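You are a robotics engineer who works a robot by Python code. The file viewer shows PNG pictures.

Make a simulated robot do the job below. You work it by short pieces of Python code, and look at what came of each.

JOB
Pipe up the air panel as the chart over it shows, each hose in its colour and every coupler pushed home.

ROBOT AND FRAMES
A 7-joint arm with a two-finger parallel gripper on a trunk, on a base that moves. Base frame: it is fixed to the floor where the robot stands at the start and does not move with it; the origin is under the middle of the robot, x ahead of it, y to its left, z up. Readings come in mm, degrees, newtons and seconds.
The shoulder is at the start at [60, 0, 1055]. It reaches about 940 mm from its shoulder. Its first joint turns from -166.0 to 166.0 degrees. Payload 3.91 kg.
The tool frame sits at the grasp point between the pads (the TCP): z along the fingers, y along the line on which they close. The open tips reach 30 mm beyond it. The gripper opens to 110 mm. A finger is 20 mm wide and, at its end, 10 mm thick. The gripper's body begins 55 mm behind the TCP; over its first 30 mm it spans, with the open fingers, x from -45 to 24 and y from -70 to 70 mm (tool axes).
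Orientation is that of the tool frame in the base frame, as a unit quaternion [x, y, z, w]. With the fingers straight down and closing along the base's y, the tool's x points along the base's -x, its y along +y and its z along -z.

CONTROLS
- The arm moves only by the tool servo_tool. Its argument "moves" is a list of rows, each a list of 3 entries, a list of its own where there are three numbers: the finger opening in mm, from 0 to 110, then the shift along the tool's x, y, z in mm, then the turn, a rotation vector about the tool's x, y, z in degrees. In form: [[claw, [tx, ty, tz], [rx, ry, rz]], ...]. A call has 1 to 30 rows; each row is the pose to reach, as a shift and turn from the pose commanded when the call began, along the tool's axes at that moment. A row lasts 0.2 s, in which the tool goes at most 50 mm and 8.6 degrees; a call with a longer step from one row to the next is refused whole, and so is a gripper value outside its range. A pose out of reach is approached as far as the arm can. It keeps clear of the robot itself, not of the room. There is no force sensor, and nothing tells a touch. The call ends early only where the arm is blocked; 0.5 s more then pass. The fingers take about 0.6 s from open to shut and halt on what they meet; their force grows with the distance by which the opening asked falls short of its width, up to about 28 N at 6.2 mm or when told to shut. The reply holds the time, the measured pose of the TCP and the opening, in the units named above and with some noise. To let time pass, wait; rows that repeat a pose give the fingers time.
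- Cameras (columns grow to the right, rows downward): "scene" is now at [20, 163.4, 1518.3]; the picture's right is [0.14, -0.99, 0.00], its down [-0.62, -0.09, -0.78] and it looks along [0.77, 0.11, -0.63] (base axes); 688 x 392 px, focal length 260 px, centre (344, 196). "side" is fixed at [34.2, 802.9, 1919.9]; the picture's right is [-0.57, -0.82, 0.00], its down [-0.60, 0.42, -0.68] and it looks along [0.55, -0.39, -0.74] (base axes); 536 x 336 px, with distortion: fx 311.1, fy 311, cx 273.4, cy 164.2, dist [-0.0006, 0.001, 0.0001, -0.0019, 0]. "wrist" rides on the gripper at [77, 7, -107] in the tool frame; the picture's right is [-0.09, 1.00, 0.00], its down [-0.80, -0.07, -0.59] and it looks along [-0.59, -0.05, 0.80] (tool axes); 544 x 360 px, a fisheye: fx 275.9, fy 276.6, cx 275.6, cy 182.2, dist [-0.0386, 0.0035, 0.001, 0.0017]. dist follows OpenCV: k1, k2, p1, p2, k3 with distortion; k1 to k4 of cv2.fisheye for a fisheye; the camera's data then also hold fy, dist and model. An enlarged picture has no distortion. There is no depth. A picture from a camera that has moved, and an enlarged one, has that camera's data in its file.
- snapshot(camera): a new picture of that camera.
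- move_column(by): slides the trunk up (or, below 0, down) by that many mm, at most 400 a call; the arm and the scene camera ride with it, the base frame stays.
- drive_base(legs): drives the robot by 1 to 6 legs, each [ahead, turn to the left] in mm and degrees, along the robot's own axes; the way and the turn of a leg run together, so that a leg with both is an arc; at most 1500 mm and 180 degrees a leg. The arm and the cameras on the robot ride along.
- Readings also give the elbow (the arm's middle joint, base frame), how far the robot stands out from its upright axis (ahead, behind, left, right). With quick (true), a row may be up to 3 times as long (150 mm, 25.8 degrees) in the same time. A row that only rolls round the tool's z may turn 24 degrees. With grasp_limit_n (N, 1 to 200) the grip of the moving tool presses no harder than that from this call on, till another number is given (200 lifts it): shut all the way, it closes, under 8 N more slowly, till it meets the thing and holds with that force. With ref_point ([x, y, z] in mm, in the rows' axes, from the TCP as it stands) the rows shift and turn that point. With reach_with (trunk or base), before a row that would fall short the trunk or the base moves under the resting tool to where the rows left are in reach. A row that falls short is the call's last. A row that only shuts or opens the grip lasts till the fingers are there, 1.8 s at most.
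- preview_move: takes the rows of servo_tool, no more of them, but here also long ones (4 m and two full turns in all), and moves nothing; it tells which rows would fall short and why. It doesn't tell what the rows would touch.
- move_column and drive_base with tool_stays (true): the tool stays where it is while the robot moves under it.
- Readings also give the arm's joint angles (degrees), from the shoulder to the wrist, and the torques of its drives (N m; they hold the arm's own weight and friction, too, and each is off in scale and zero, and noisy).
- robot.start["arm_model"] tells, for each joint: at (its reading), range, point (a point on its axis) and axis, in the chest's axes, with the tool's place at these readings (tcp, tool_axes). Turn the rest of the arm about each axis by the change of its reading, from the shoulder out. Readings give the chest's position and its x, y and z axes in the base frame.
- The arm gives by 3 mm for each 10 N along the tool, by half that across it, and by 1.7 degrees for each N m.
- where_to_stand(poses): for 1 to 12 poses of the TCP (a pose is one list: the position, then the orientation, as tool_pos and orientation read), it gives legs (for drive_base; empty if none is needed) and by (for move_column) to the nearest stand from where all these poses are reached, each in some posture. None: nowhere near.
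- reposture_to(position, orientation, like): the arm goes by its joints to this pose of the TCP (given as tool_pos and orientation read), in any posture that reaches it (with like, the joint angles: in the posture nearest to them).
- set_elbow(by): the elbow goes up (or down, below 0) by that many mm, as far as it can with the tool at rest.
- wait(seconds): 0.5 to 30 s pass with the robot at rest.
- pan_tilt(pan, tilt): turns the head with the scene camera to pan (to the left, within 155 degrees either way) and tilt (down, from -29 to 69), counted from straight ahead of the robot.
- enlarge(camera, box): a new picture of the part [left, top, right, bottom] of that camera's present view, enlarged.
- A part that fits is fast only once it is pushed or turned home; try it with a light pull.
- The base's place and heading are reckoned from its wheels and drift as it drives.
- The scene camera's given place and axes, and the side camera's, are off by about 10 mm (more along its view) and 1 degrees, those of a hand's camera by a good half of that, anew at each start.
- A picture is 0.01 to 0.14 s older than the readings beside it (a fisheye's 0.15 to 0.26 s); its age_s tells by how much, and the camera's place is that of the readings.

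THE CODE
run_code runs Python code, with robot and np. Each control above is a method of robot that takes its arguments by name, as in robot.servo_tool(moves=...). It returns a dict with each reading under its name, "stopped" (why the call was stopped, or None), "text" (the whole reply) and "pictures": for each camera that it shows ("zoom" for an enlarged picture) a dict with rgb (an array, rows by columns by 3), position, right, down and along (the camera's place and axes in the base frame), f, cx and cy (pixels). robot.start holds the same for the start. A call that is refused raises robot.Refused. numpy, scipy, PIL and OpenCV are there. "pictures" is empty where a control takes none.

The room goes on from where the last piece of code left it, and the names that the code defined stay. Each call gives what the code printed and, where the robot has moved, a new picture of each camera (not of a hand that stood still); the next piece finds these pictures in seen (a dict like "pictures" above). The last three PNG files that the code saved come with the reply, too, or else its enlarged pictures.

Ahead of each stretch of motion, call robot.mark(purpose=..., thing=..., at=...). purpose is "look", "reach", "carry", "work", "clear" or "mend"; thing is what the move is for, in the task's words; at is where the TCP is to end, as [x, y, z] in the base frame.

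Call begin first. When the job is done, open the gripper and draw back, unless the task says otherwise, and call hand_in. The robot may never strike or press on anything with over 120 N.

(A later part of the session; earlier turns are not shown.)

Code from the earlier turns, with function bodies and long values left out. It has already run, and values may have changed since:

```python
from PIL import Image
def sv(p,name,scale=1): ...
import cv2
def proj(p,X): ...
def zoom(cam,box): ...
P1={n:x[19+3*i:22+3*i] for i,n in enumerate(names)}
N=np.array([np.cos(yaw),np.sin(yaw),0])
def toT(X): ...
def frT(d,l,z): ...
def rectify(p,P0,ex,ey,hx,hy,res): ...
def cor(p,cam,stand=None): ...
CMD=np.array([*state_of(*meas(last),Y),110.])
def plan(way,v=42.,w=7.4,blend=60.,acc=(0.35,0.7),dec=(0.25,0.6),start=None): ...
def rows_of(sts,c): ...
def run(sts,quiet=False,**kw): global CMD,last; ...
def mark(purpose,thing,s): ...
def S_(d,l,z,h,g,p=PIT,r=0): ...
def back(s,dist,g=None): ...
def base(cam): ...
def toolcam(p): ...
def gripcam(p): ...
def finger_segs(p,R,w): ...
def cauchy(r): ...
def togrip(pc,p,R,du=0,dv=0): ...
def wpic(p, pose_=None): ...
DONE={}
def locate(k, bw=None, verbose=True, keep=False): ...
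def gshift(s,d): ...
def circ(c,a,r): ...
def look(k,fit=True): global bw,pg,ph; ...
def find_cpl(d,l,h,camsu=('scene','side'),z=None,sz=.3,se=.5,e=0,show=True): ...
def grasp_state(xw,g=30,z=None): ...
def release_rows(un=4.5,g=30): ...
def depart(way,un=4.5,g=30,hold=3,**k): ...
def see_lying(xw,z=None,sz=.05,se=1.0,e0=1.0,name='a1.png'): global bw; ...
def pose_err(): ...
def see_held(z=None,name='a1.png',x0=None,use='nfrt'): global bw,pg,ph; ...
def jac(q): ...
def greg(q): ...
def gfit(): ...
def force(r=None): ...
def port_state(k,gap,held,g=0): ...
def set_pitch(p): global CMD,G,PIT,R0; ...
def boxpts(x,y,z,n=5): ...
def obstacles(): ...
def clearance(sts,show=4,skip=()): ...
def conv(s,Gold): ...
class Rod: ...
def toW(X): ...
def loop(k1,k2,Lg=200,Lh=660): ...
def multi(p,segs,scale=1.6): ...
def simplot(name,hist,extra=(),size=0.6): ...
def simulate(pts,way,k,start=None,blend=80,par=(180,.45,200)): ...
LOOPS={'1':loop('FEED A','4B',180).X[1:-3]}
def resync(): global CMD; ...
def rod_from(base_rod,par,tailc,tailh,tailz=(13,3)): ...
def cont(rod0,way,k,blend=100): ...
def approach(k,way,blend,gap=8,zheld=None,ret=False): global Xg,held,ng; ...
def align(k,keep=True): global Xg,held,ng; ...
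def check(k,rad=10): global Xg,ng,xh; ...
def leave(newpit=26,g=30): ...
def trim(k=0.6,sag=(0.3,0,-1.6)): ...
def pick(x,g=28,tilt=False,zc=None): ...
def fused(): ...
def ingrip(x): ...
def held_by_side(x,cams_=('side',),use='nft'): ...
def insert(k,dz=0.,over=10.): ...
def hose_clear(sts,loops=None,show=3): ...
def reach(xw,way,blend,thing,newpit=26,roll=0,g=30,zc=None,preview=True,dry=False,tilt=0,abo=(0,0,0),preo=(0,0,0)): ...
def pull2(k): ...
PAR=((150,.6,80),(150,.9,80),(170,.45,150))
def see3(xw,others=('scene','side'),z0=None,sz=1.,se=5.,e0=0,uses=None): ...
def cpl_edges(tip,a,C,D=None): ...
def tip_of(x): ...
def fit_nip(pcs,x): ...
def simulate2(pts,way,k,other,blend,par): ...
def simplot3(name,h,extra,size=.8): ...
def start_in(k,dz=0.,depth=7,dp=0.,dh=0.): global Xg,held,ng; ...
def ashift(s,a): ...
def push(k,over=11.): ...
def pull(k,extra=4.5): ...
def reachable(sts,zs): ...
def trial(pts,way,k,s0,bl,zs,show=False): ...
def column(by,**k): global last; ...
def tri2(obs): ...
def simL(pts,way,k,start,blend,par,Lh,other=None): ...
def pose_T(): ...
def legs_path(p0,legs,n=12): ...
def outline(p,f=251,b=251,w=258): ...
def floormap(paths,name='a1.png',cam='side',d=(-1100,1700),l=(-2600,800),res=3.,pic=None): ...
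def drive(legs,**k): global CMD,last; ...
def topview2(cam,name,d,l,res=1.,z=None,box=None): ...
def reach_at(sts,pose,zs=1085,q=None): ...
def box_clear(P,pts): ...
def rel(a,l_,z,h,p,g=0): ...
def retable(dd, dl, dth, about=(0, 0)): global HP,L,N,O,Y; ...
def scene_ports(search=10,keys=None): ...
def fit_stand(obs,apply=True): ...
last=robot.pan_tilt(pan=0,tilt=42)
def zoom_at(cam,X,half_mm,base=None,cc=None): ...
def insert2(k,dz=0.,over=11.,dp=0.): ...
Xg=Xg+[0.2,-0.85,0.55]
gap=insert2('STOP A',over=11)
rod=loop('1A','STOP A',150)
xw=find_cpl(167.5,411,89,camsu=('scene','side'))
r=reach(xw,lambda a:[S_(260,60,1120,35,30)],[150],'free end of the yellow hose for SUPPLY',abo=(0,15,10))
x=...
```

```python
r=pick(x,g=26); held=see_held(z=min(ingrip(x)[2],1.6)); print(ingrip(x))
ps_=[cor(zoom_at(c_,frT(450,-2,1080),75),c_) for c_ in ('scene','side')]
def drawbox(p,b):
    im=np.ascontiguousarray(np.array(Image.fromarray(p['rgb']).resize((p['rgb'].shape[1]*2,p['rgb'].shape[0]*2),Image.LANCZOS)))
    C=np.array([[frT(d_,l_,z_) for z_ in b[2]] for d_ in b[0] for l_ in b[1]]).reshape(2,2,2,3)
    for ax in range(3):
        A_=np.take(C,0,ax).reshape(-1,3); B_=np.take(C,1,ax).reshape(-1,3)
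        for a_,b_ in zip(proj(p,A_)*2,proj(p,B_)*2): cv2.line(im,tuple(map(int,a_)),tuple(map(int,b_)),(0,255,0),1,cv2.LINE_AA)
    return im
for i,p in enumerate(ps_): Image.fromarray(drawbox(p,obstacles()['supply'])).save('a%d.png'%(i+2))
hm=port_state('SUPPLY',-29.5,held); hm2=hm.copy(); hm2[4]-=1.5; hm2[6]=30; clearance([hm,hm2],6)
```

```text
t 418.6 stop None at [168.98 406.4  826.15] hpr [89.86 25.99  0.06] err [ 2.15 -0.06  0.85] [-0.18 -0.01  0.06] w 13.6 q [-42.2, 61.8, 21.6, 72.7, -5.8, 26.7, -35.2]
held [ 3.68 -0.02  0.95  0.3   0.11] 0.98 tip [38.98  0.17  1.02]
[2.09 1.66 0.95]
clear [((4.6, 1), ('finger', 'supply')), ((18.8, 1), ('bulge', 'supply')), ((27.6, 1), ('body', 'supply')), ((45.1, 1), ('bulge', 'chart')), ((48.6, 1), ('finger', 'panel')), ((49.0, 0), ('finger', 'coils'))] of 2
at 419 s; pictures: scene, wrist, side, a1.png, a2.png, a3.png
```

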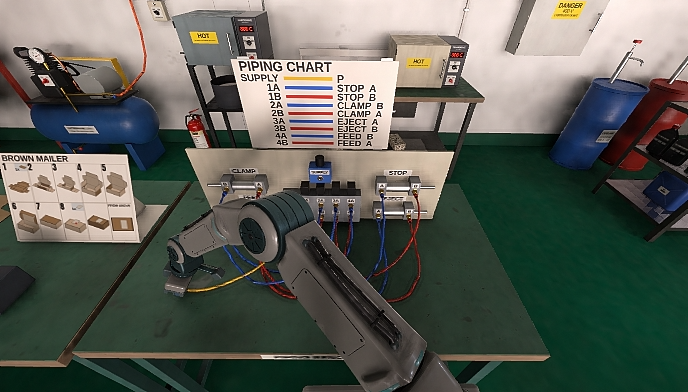

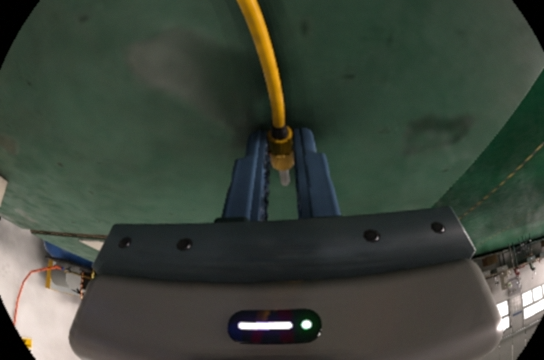

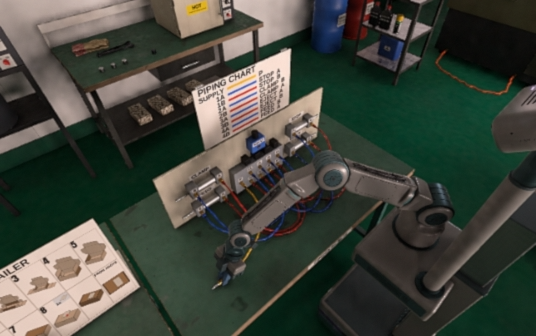

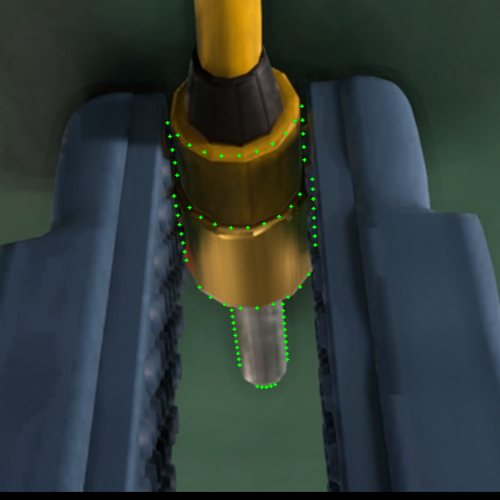

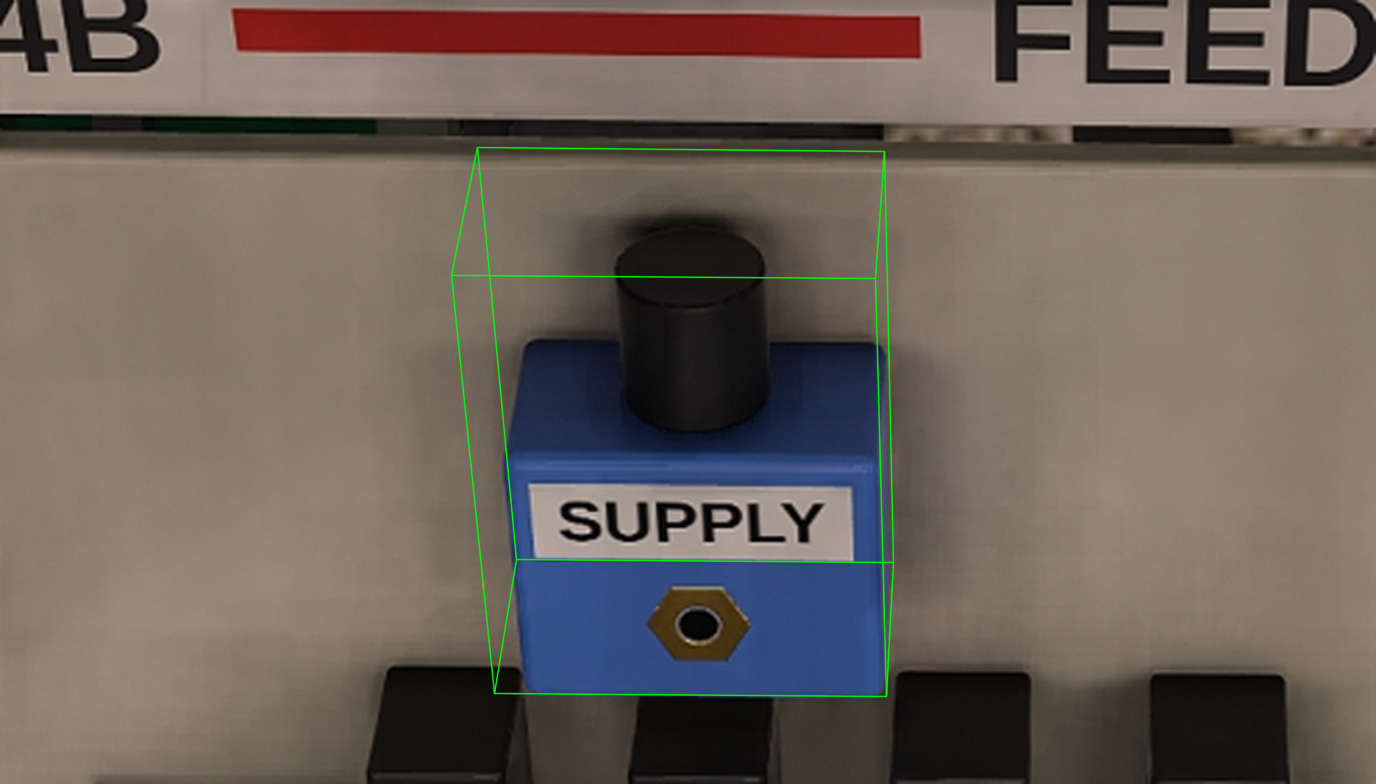

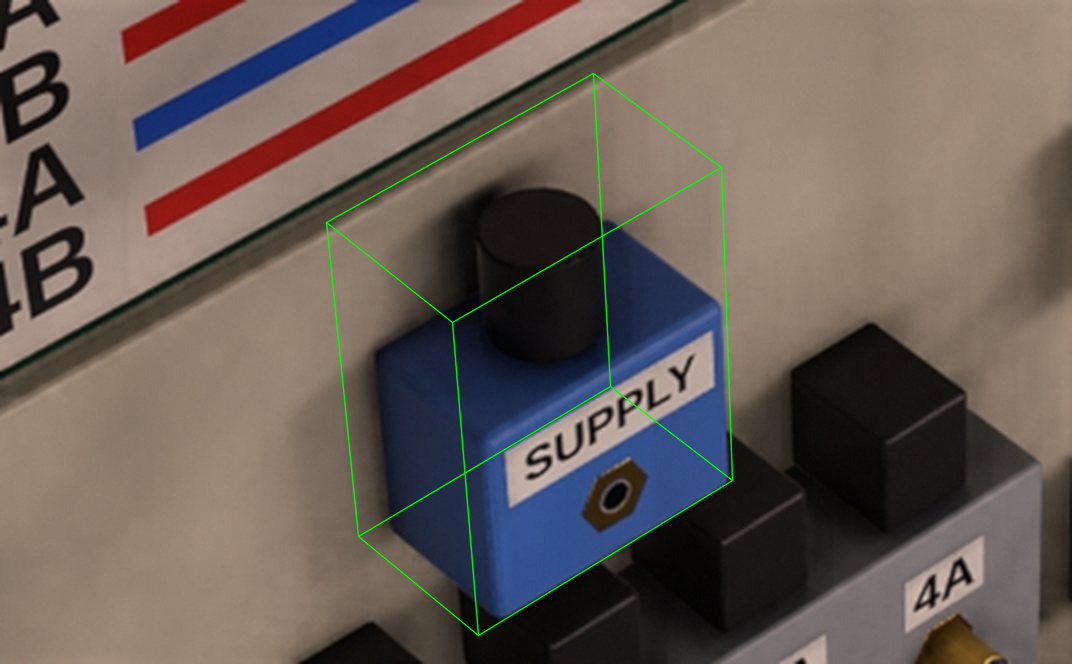

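```python
pts=[(167,379,7),(180,290,12),(225,185,35),(310,115,70),(395,104,79)]
WAY=[S_(175,395,890,85,0,26),S_(230,220,1070,40,0,26),S_(335,15,1075,3,0,26)]; BL=[40,100,50]
HS=[]
for par in PAR[:1]+PAR[2:]:
    h,sts=simL(pts,WAY,'SUPPLY',CMD,BL+[20],par,417,other='P'); HS.append(h)
for X,s in zip(HS[0],sts): print(toT(s[:3]).round(0),'chord',np.linalg.norm(X[1]-X[-4]).round(0),'min d',X[:,0].min().round(0),'min z',X[:,2].min().round(0))
hose_clear(sts); clearance(sts[:-2],3); print(robot.preview_move(moves=rows_of(list(sts),CMD))['text'][:200])
simplot('a2.png',HS,extra=list(LOOPS.values()))
```

```text
19 tail (array([418., 105.,  80.]), 0)
19 tail (array([418., 105.,  80.]), 0)
[169. 404. 839.] chord 357.0 min d 168.0 min z 6.0
[172. 398. 866.] chord 348.0 min d 169.0 min z 22.0
[179. 381. 902.] chord 331.0 min d 166.0 min z 38.0
[188. 355. 931.] chord 311.0 min d 161.0 min z 48.0
[196. 327. 959.] chord 293.0 min d 157.0 min z 54.0
[205. 300. 988.] chord 280.0 min d 155.0 min z 59.0
[ 214.  272. 1015.] chord 272.0 min d 155.0 min z 63.0
[ 225.  243. 1038.] chord 263.0 min d 156.0 min z 65.0
[ 238.  210. 1055.] chord 254.0 min d 160.0 min z 66.0
[ 254.  176. 1066.] chord 243.0 min d 165.0 min z 66.0
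[ 272.  139. 1072.] chord 230.0 min d 170.0 min z 65.0
[ 291.  102. 1073.] chord 219.0 min d 177.0 min z 65.0
[ 310.   64. 1074.] chord 214.0 min d 186.0 min z 66.0
[ 330.   28. 1072.] chord 213.0 min d 196.0 min z 69.0
[ 355.    2. 1055.] chord 199.0 min d 207.0 min z 67.0
[ 377.   -2. 1045.] chord 187.0 min d 215.0 min z 66.0
[ 386.   -2. 1043.] chord 183.0 min d 220.0 min z 67.0
[ 406.   -2. 1043.] chord 180.0 min d 229.0 min z 69.0
[ 425.   -2. 1043.] chord 179.0 min d 238.0 min z 71.0
hoses [((43.4, 0), ('body', '5')), ((49.8, 0), ('cam', '5')), ((51.8, 0), ('cam', '2'))]
clear [((40.6, 16), ('finger', 'supply')), ((49.0, 16), ('bulge', 'supply')), ((64.9, 16), ('body', 'supply'))] of 17
every row is in reach
at 419 s; pictures: scene, wrist, side, a2.png
```

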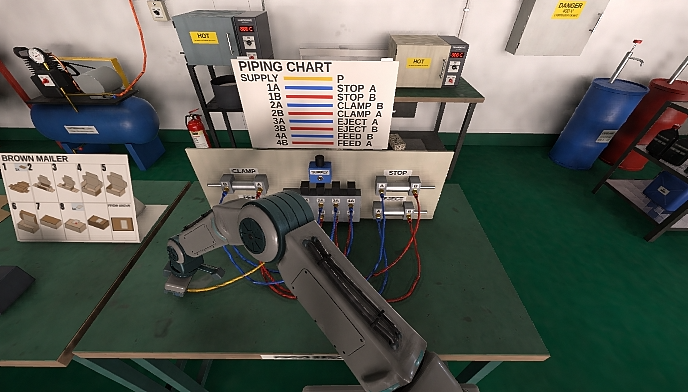

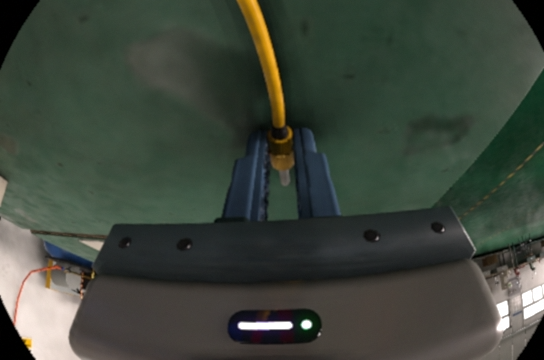

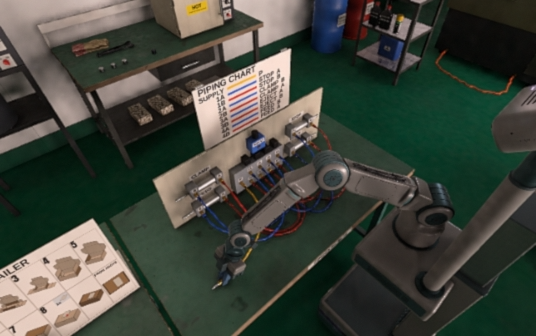

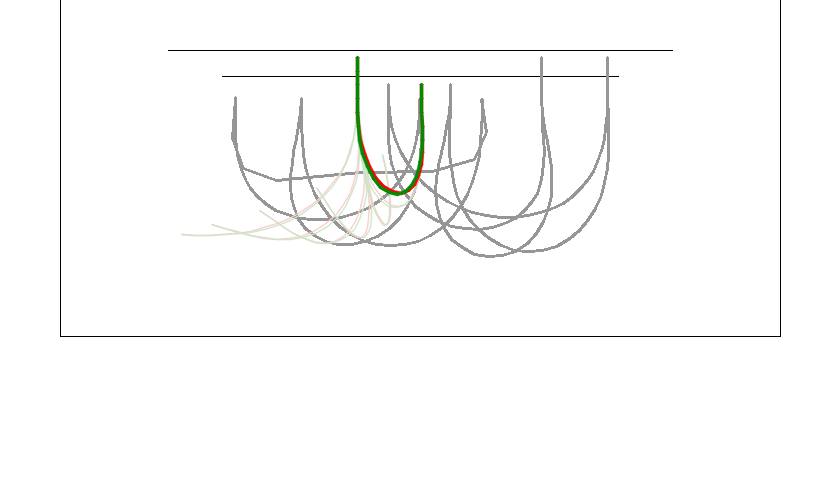

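```python
mark('carry','yellow hose to port SUPPLY',port_state('SUPPLY',8,held)); approach('SUPPLY',WAY,BL)
```

```text
clear [((42.9, 15), ('finger', 'supply')), ((51.1, 15), ('bulge', 'supply')), ((67.2, 15), ('body', 'supply'))] of 16
t 422.7 stop None at [ 386.41   -0.65 1042.92] hpr [-0.33 25.9  -0.14] err [2.36 1.94 0.14] [-0.04 -0.1  -0.14] w 13.6 q [-39.3, 28.0, -20.7, 95.7, -1.5, 33.9, 25.0]
held [3.3  0.09 0.95 0.31 0.26] 0.95 tip [38.6   0.28  1.11]
ports [] corr [0. 0. 0. 0. 0. 0.] port in grip [45.43 -0.45  0.23] axis h,e [ 0.15 -0.02]
port - tip [ 6.84 -0.73 -0.88] perr [ 2.11  1.12 -0.22]
at 423 s; pictures: scene, wrist, side, a1.png
```

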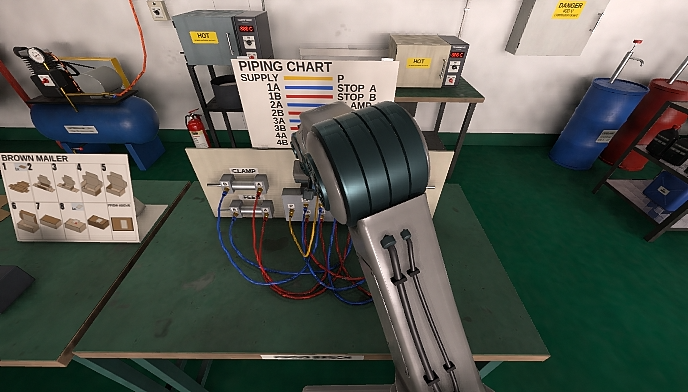

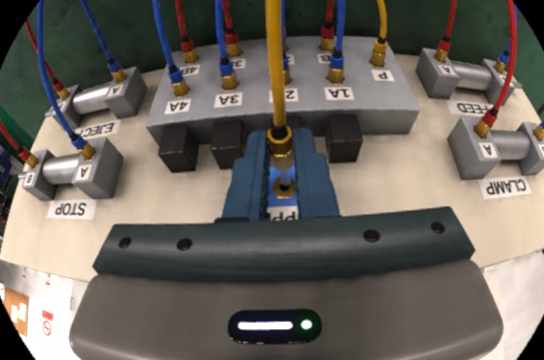

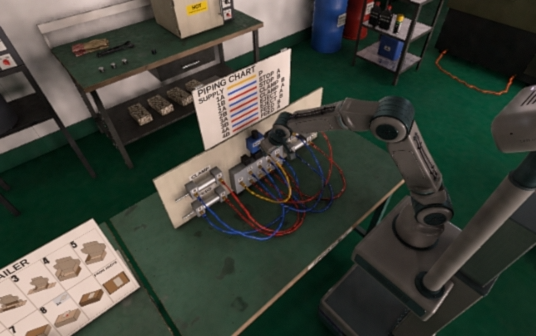

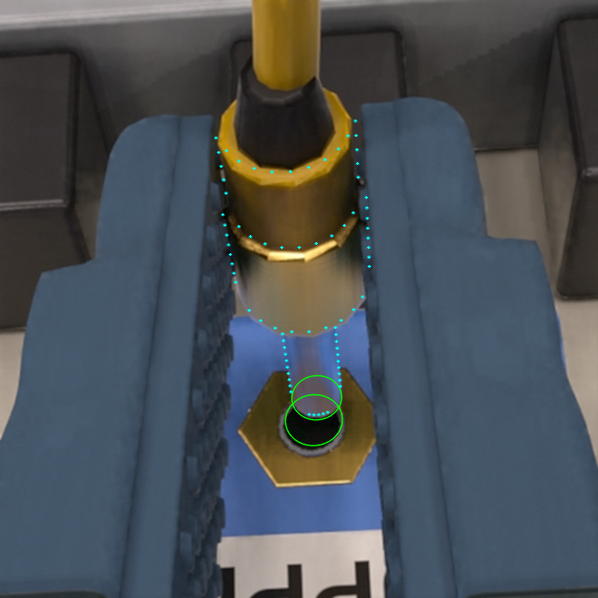

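```python
Xg=Xg+[0.3,-0.3,0.6]
gap=insert2('SUPPLY',over=11)
if -4<gap<1.5: pull2('SUPPLY')
```

```text
t 425.2 stop None at [ 423.51   -2.08 1041.74] hpr [-0.35 24.59 -0.21] err [-7.47  1.78 -0.76] [-0.07 -1.41 -0.21] w 13.5 q [-34.3, 33.3, -18.1, 86.2, 1.1, 38.9, 21.3]
held [ 3.96 -0.08  0.95 -0.09 -0.05] 0.95 tip [39.26 -0.14  0.92]
ports [] corr [0. 0. 0. 0. 0. 0.] port in grip [ 8.4  -0.33  1.12] axis h,e [0.09 1.3 ]
perr [-7.75  1.85 -0.62] F [-21.29  -2.4    2.49]
port x - collar front -1.5613261667596632
t 426.3 stop None at [ 423.06   -1.6  1042.22] hpr [-0.2  26.24 -0.06] err [ 4.84  2.2  -0.27] [ 0.09  0.24 -0.06] w 13.6 q [-35.3, 32.1, -18.7, 88.6, 0.3, 36.0, 22.1]
held [ 4.49 -0.1   0.95 -0.11  0.54] 0.95 tip [39.79 -0.17  1.29]
ports [] corr [0. 0. 0. 0. 0. 0.] port in grip [ 8.12 -0.01  0.19] axis h,e [-0.05 -0.33]
perr [5.3  1.44 0.07] F [8.61 3.11 2.08]
moved out -0.28025115235658404
at 426 s; pictures: scene, wrist, side, a1.png
```

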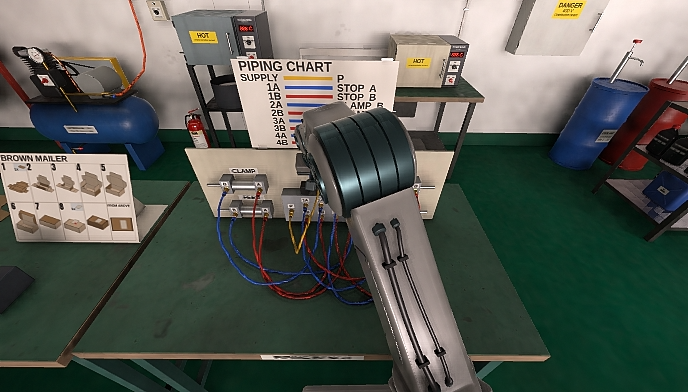

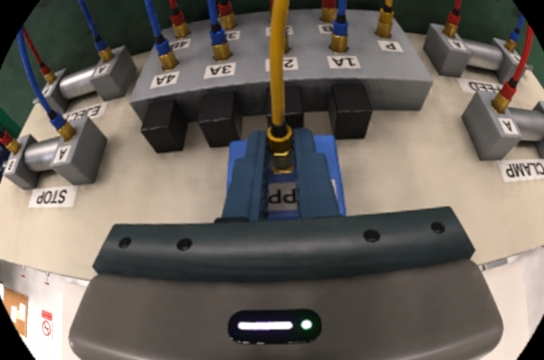

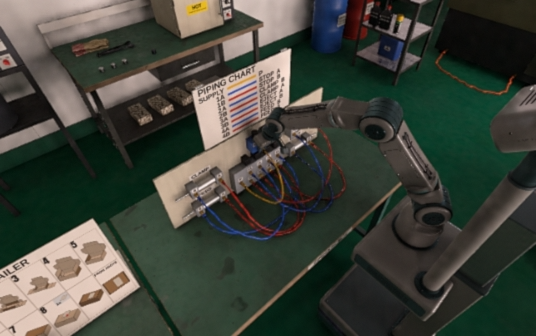

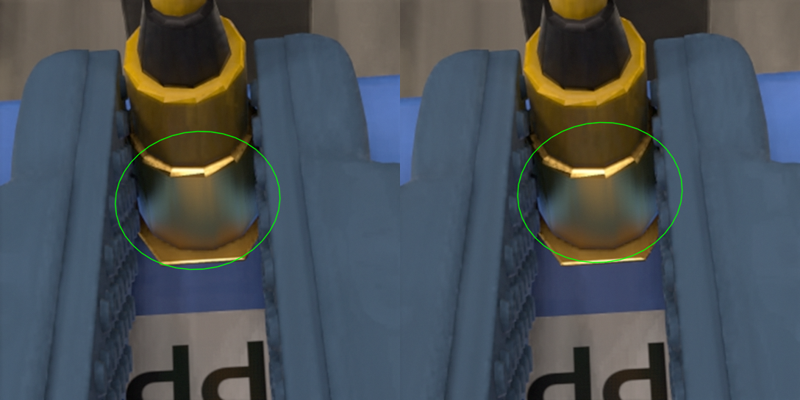

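```python
DONE['SUPPLY']=1
rr,a=leave(26); fin=S_(200,-400,1260,-15,30)
sts=plan([a,back(a,50),fin],start=rr[-1],blend=[20,40]); clearance(sts[1:],3); hose_clear(sts)
t=robot.preview_move(moves=rows_of(list(sts),CMD))['text']; print(t[:100])
if 'every row' in t:
    mark('clear','yellow coupler in SUPPLY',fin); r=run(rr+list(sts)+[fin]*2)
    names=['CLAMP B','CLAMP A','FEED B','FEED A','P','SUPPLY','1A','2A','3A','4A','STOP A','STOP B','1B','2B','3B','4B','EJECT A','EJECT B']
    for cam,nm in (('side','a1.png'),('scene','a2.png')):
        b=base(cam); tiles=[]
        for k in names:
            pc=cor(zoom_at(cam,P1[k]-12*N,32,b),cam); c_=P1[k]-12*N; v_=c_-pc['position']; v_/=np.linalg.norm(v_); ex=N-(N@v_)*v_; ex/=np.linalg.norm(ex); ey=np.cross(v_,ex)
            im,_,_=rectify(pc,c_,ex,ey,27,17,0.22); im=np.ascontiguousarray((255*(im/255.)**.75).astype(np.uint8)); cv2.putText(im,k,(3,14),0,.5,(0,255,0),1); tiles.append(im)
        Image.fromarray(np.vstack([np.hstack(tiles[i:i+6]) for i in (0,6,12)])).save(nm)
    sv(zoom('scene',[195,50,465,315]),'a3.png',2)
```

```text
clear [((23.1, 0), ('finger', 'supply')), ((26.6, 0), ('finger', 'cplSUPPLY')), ((64.1, 0), ('bulge', 'supply'))] of 14
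hoses [((120.2, 0), ('finger', '5')), ((121.4, 0), ('finger', '6')), ((123.0, 0), ('finger', '8'))]
every row is in reach
t 430.2 stop None at [ 201.  -401.1 1258.4] hpr [-14.59  26.16  -0.13] err [ 1.  -1.1 -1.6] [ 0.41  0.16 -0.13] w 30.5 q [-23.9, -13.5, -42.9, 104.9, -8.2, 58.9, -2.4]
at 430 s; pictures: scene, wrist, side, a1.png, a2.png, a3.png
```

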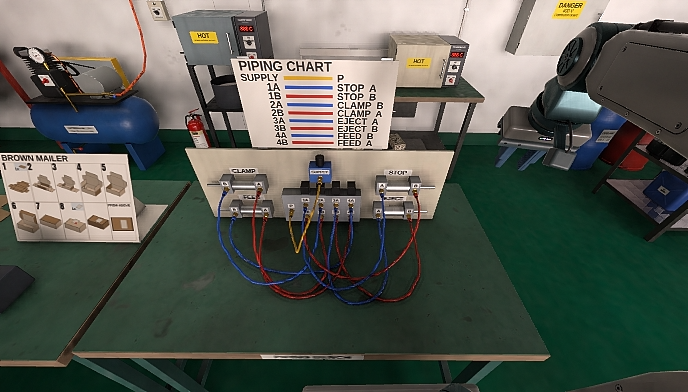

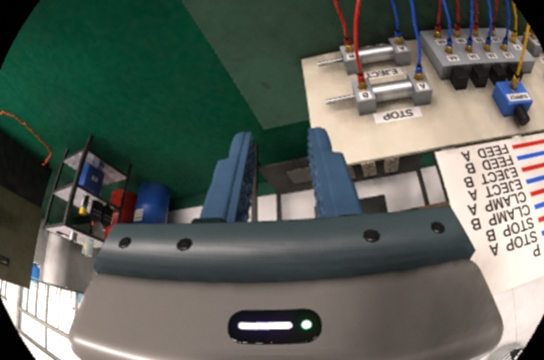

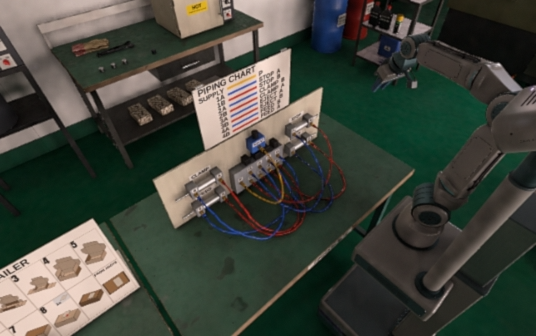

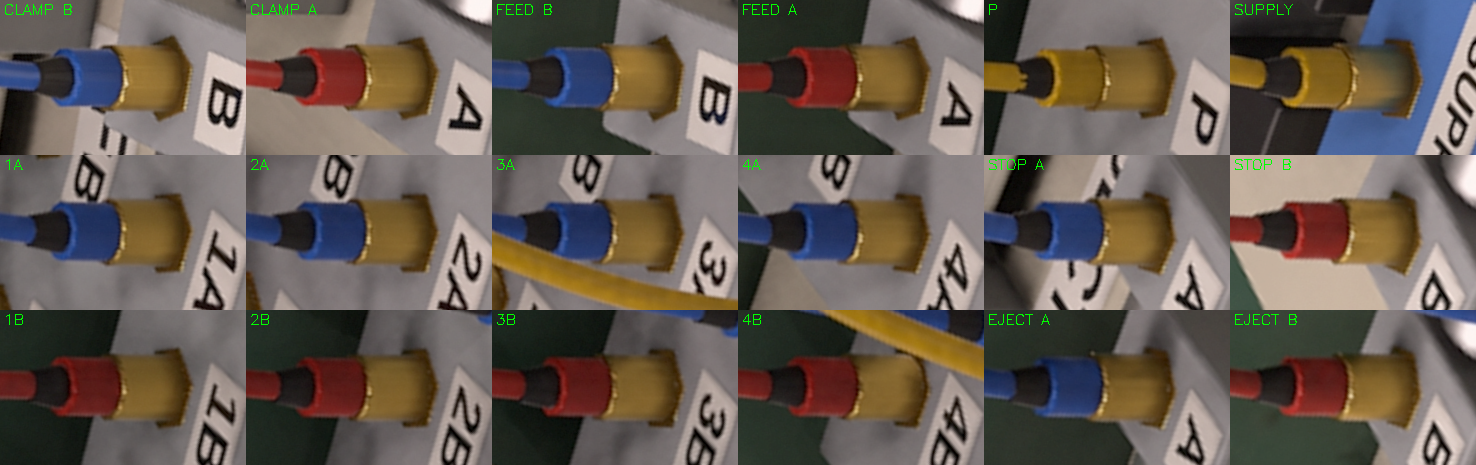

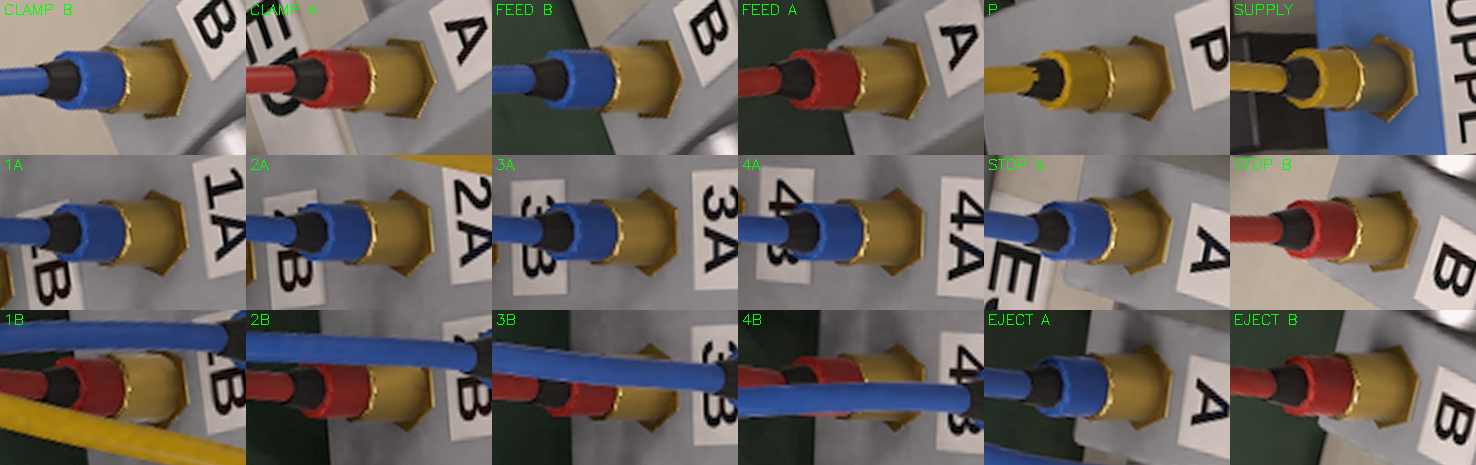

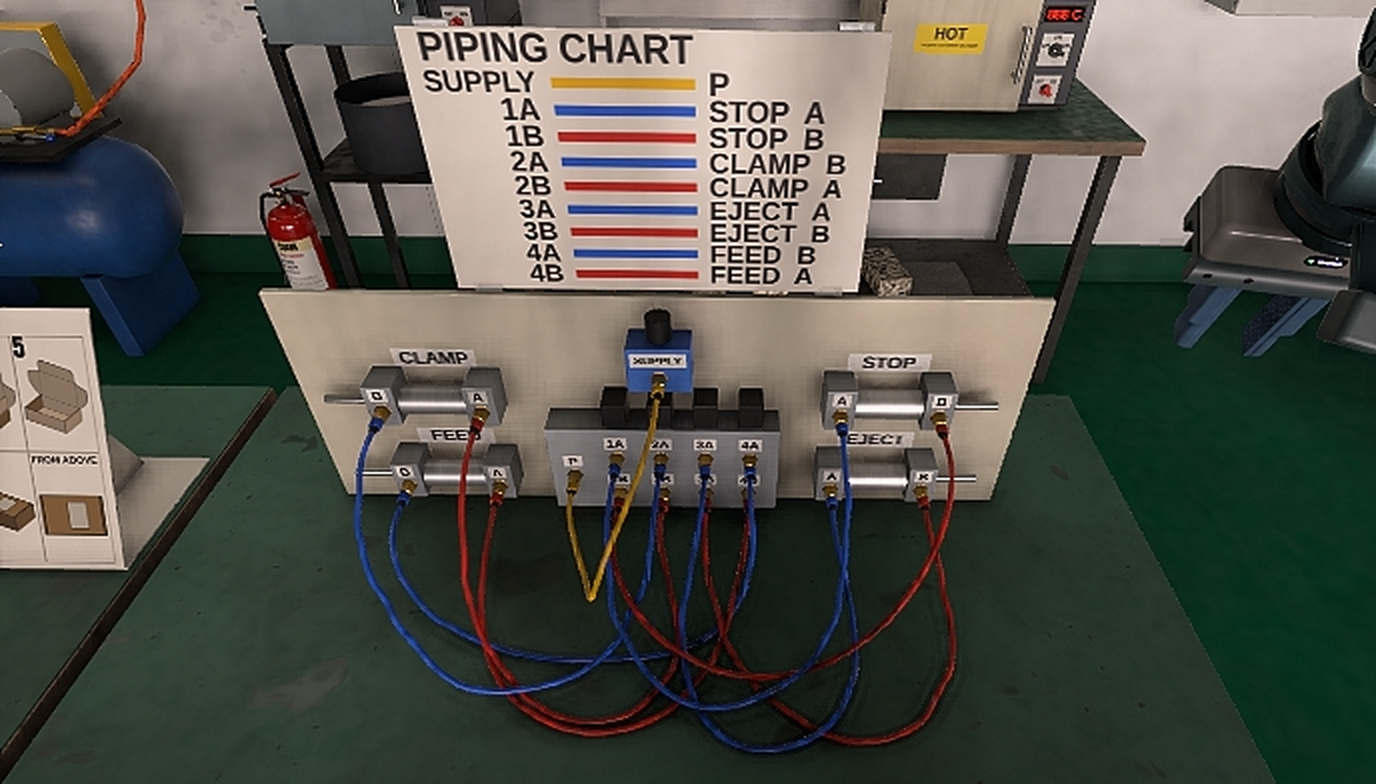

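Request:
hand_in()

```text
Handed in.
```

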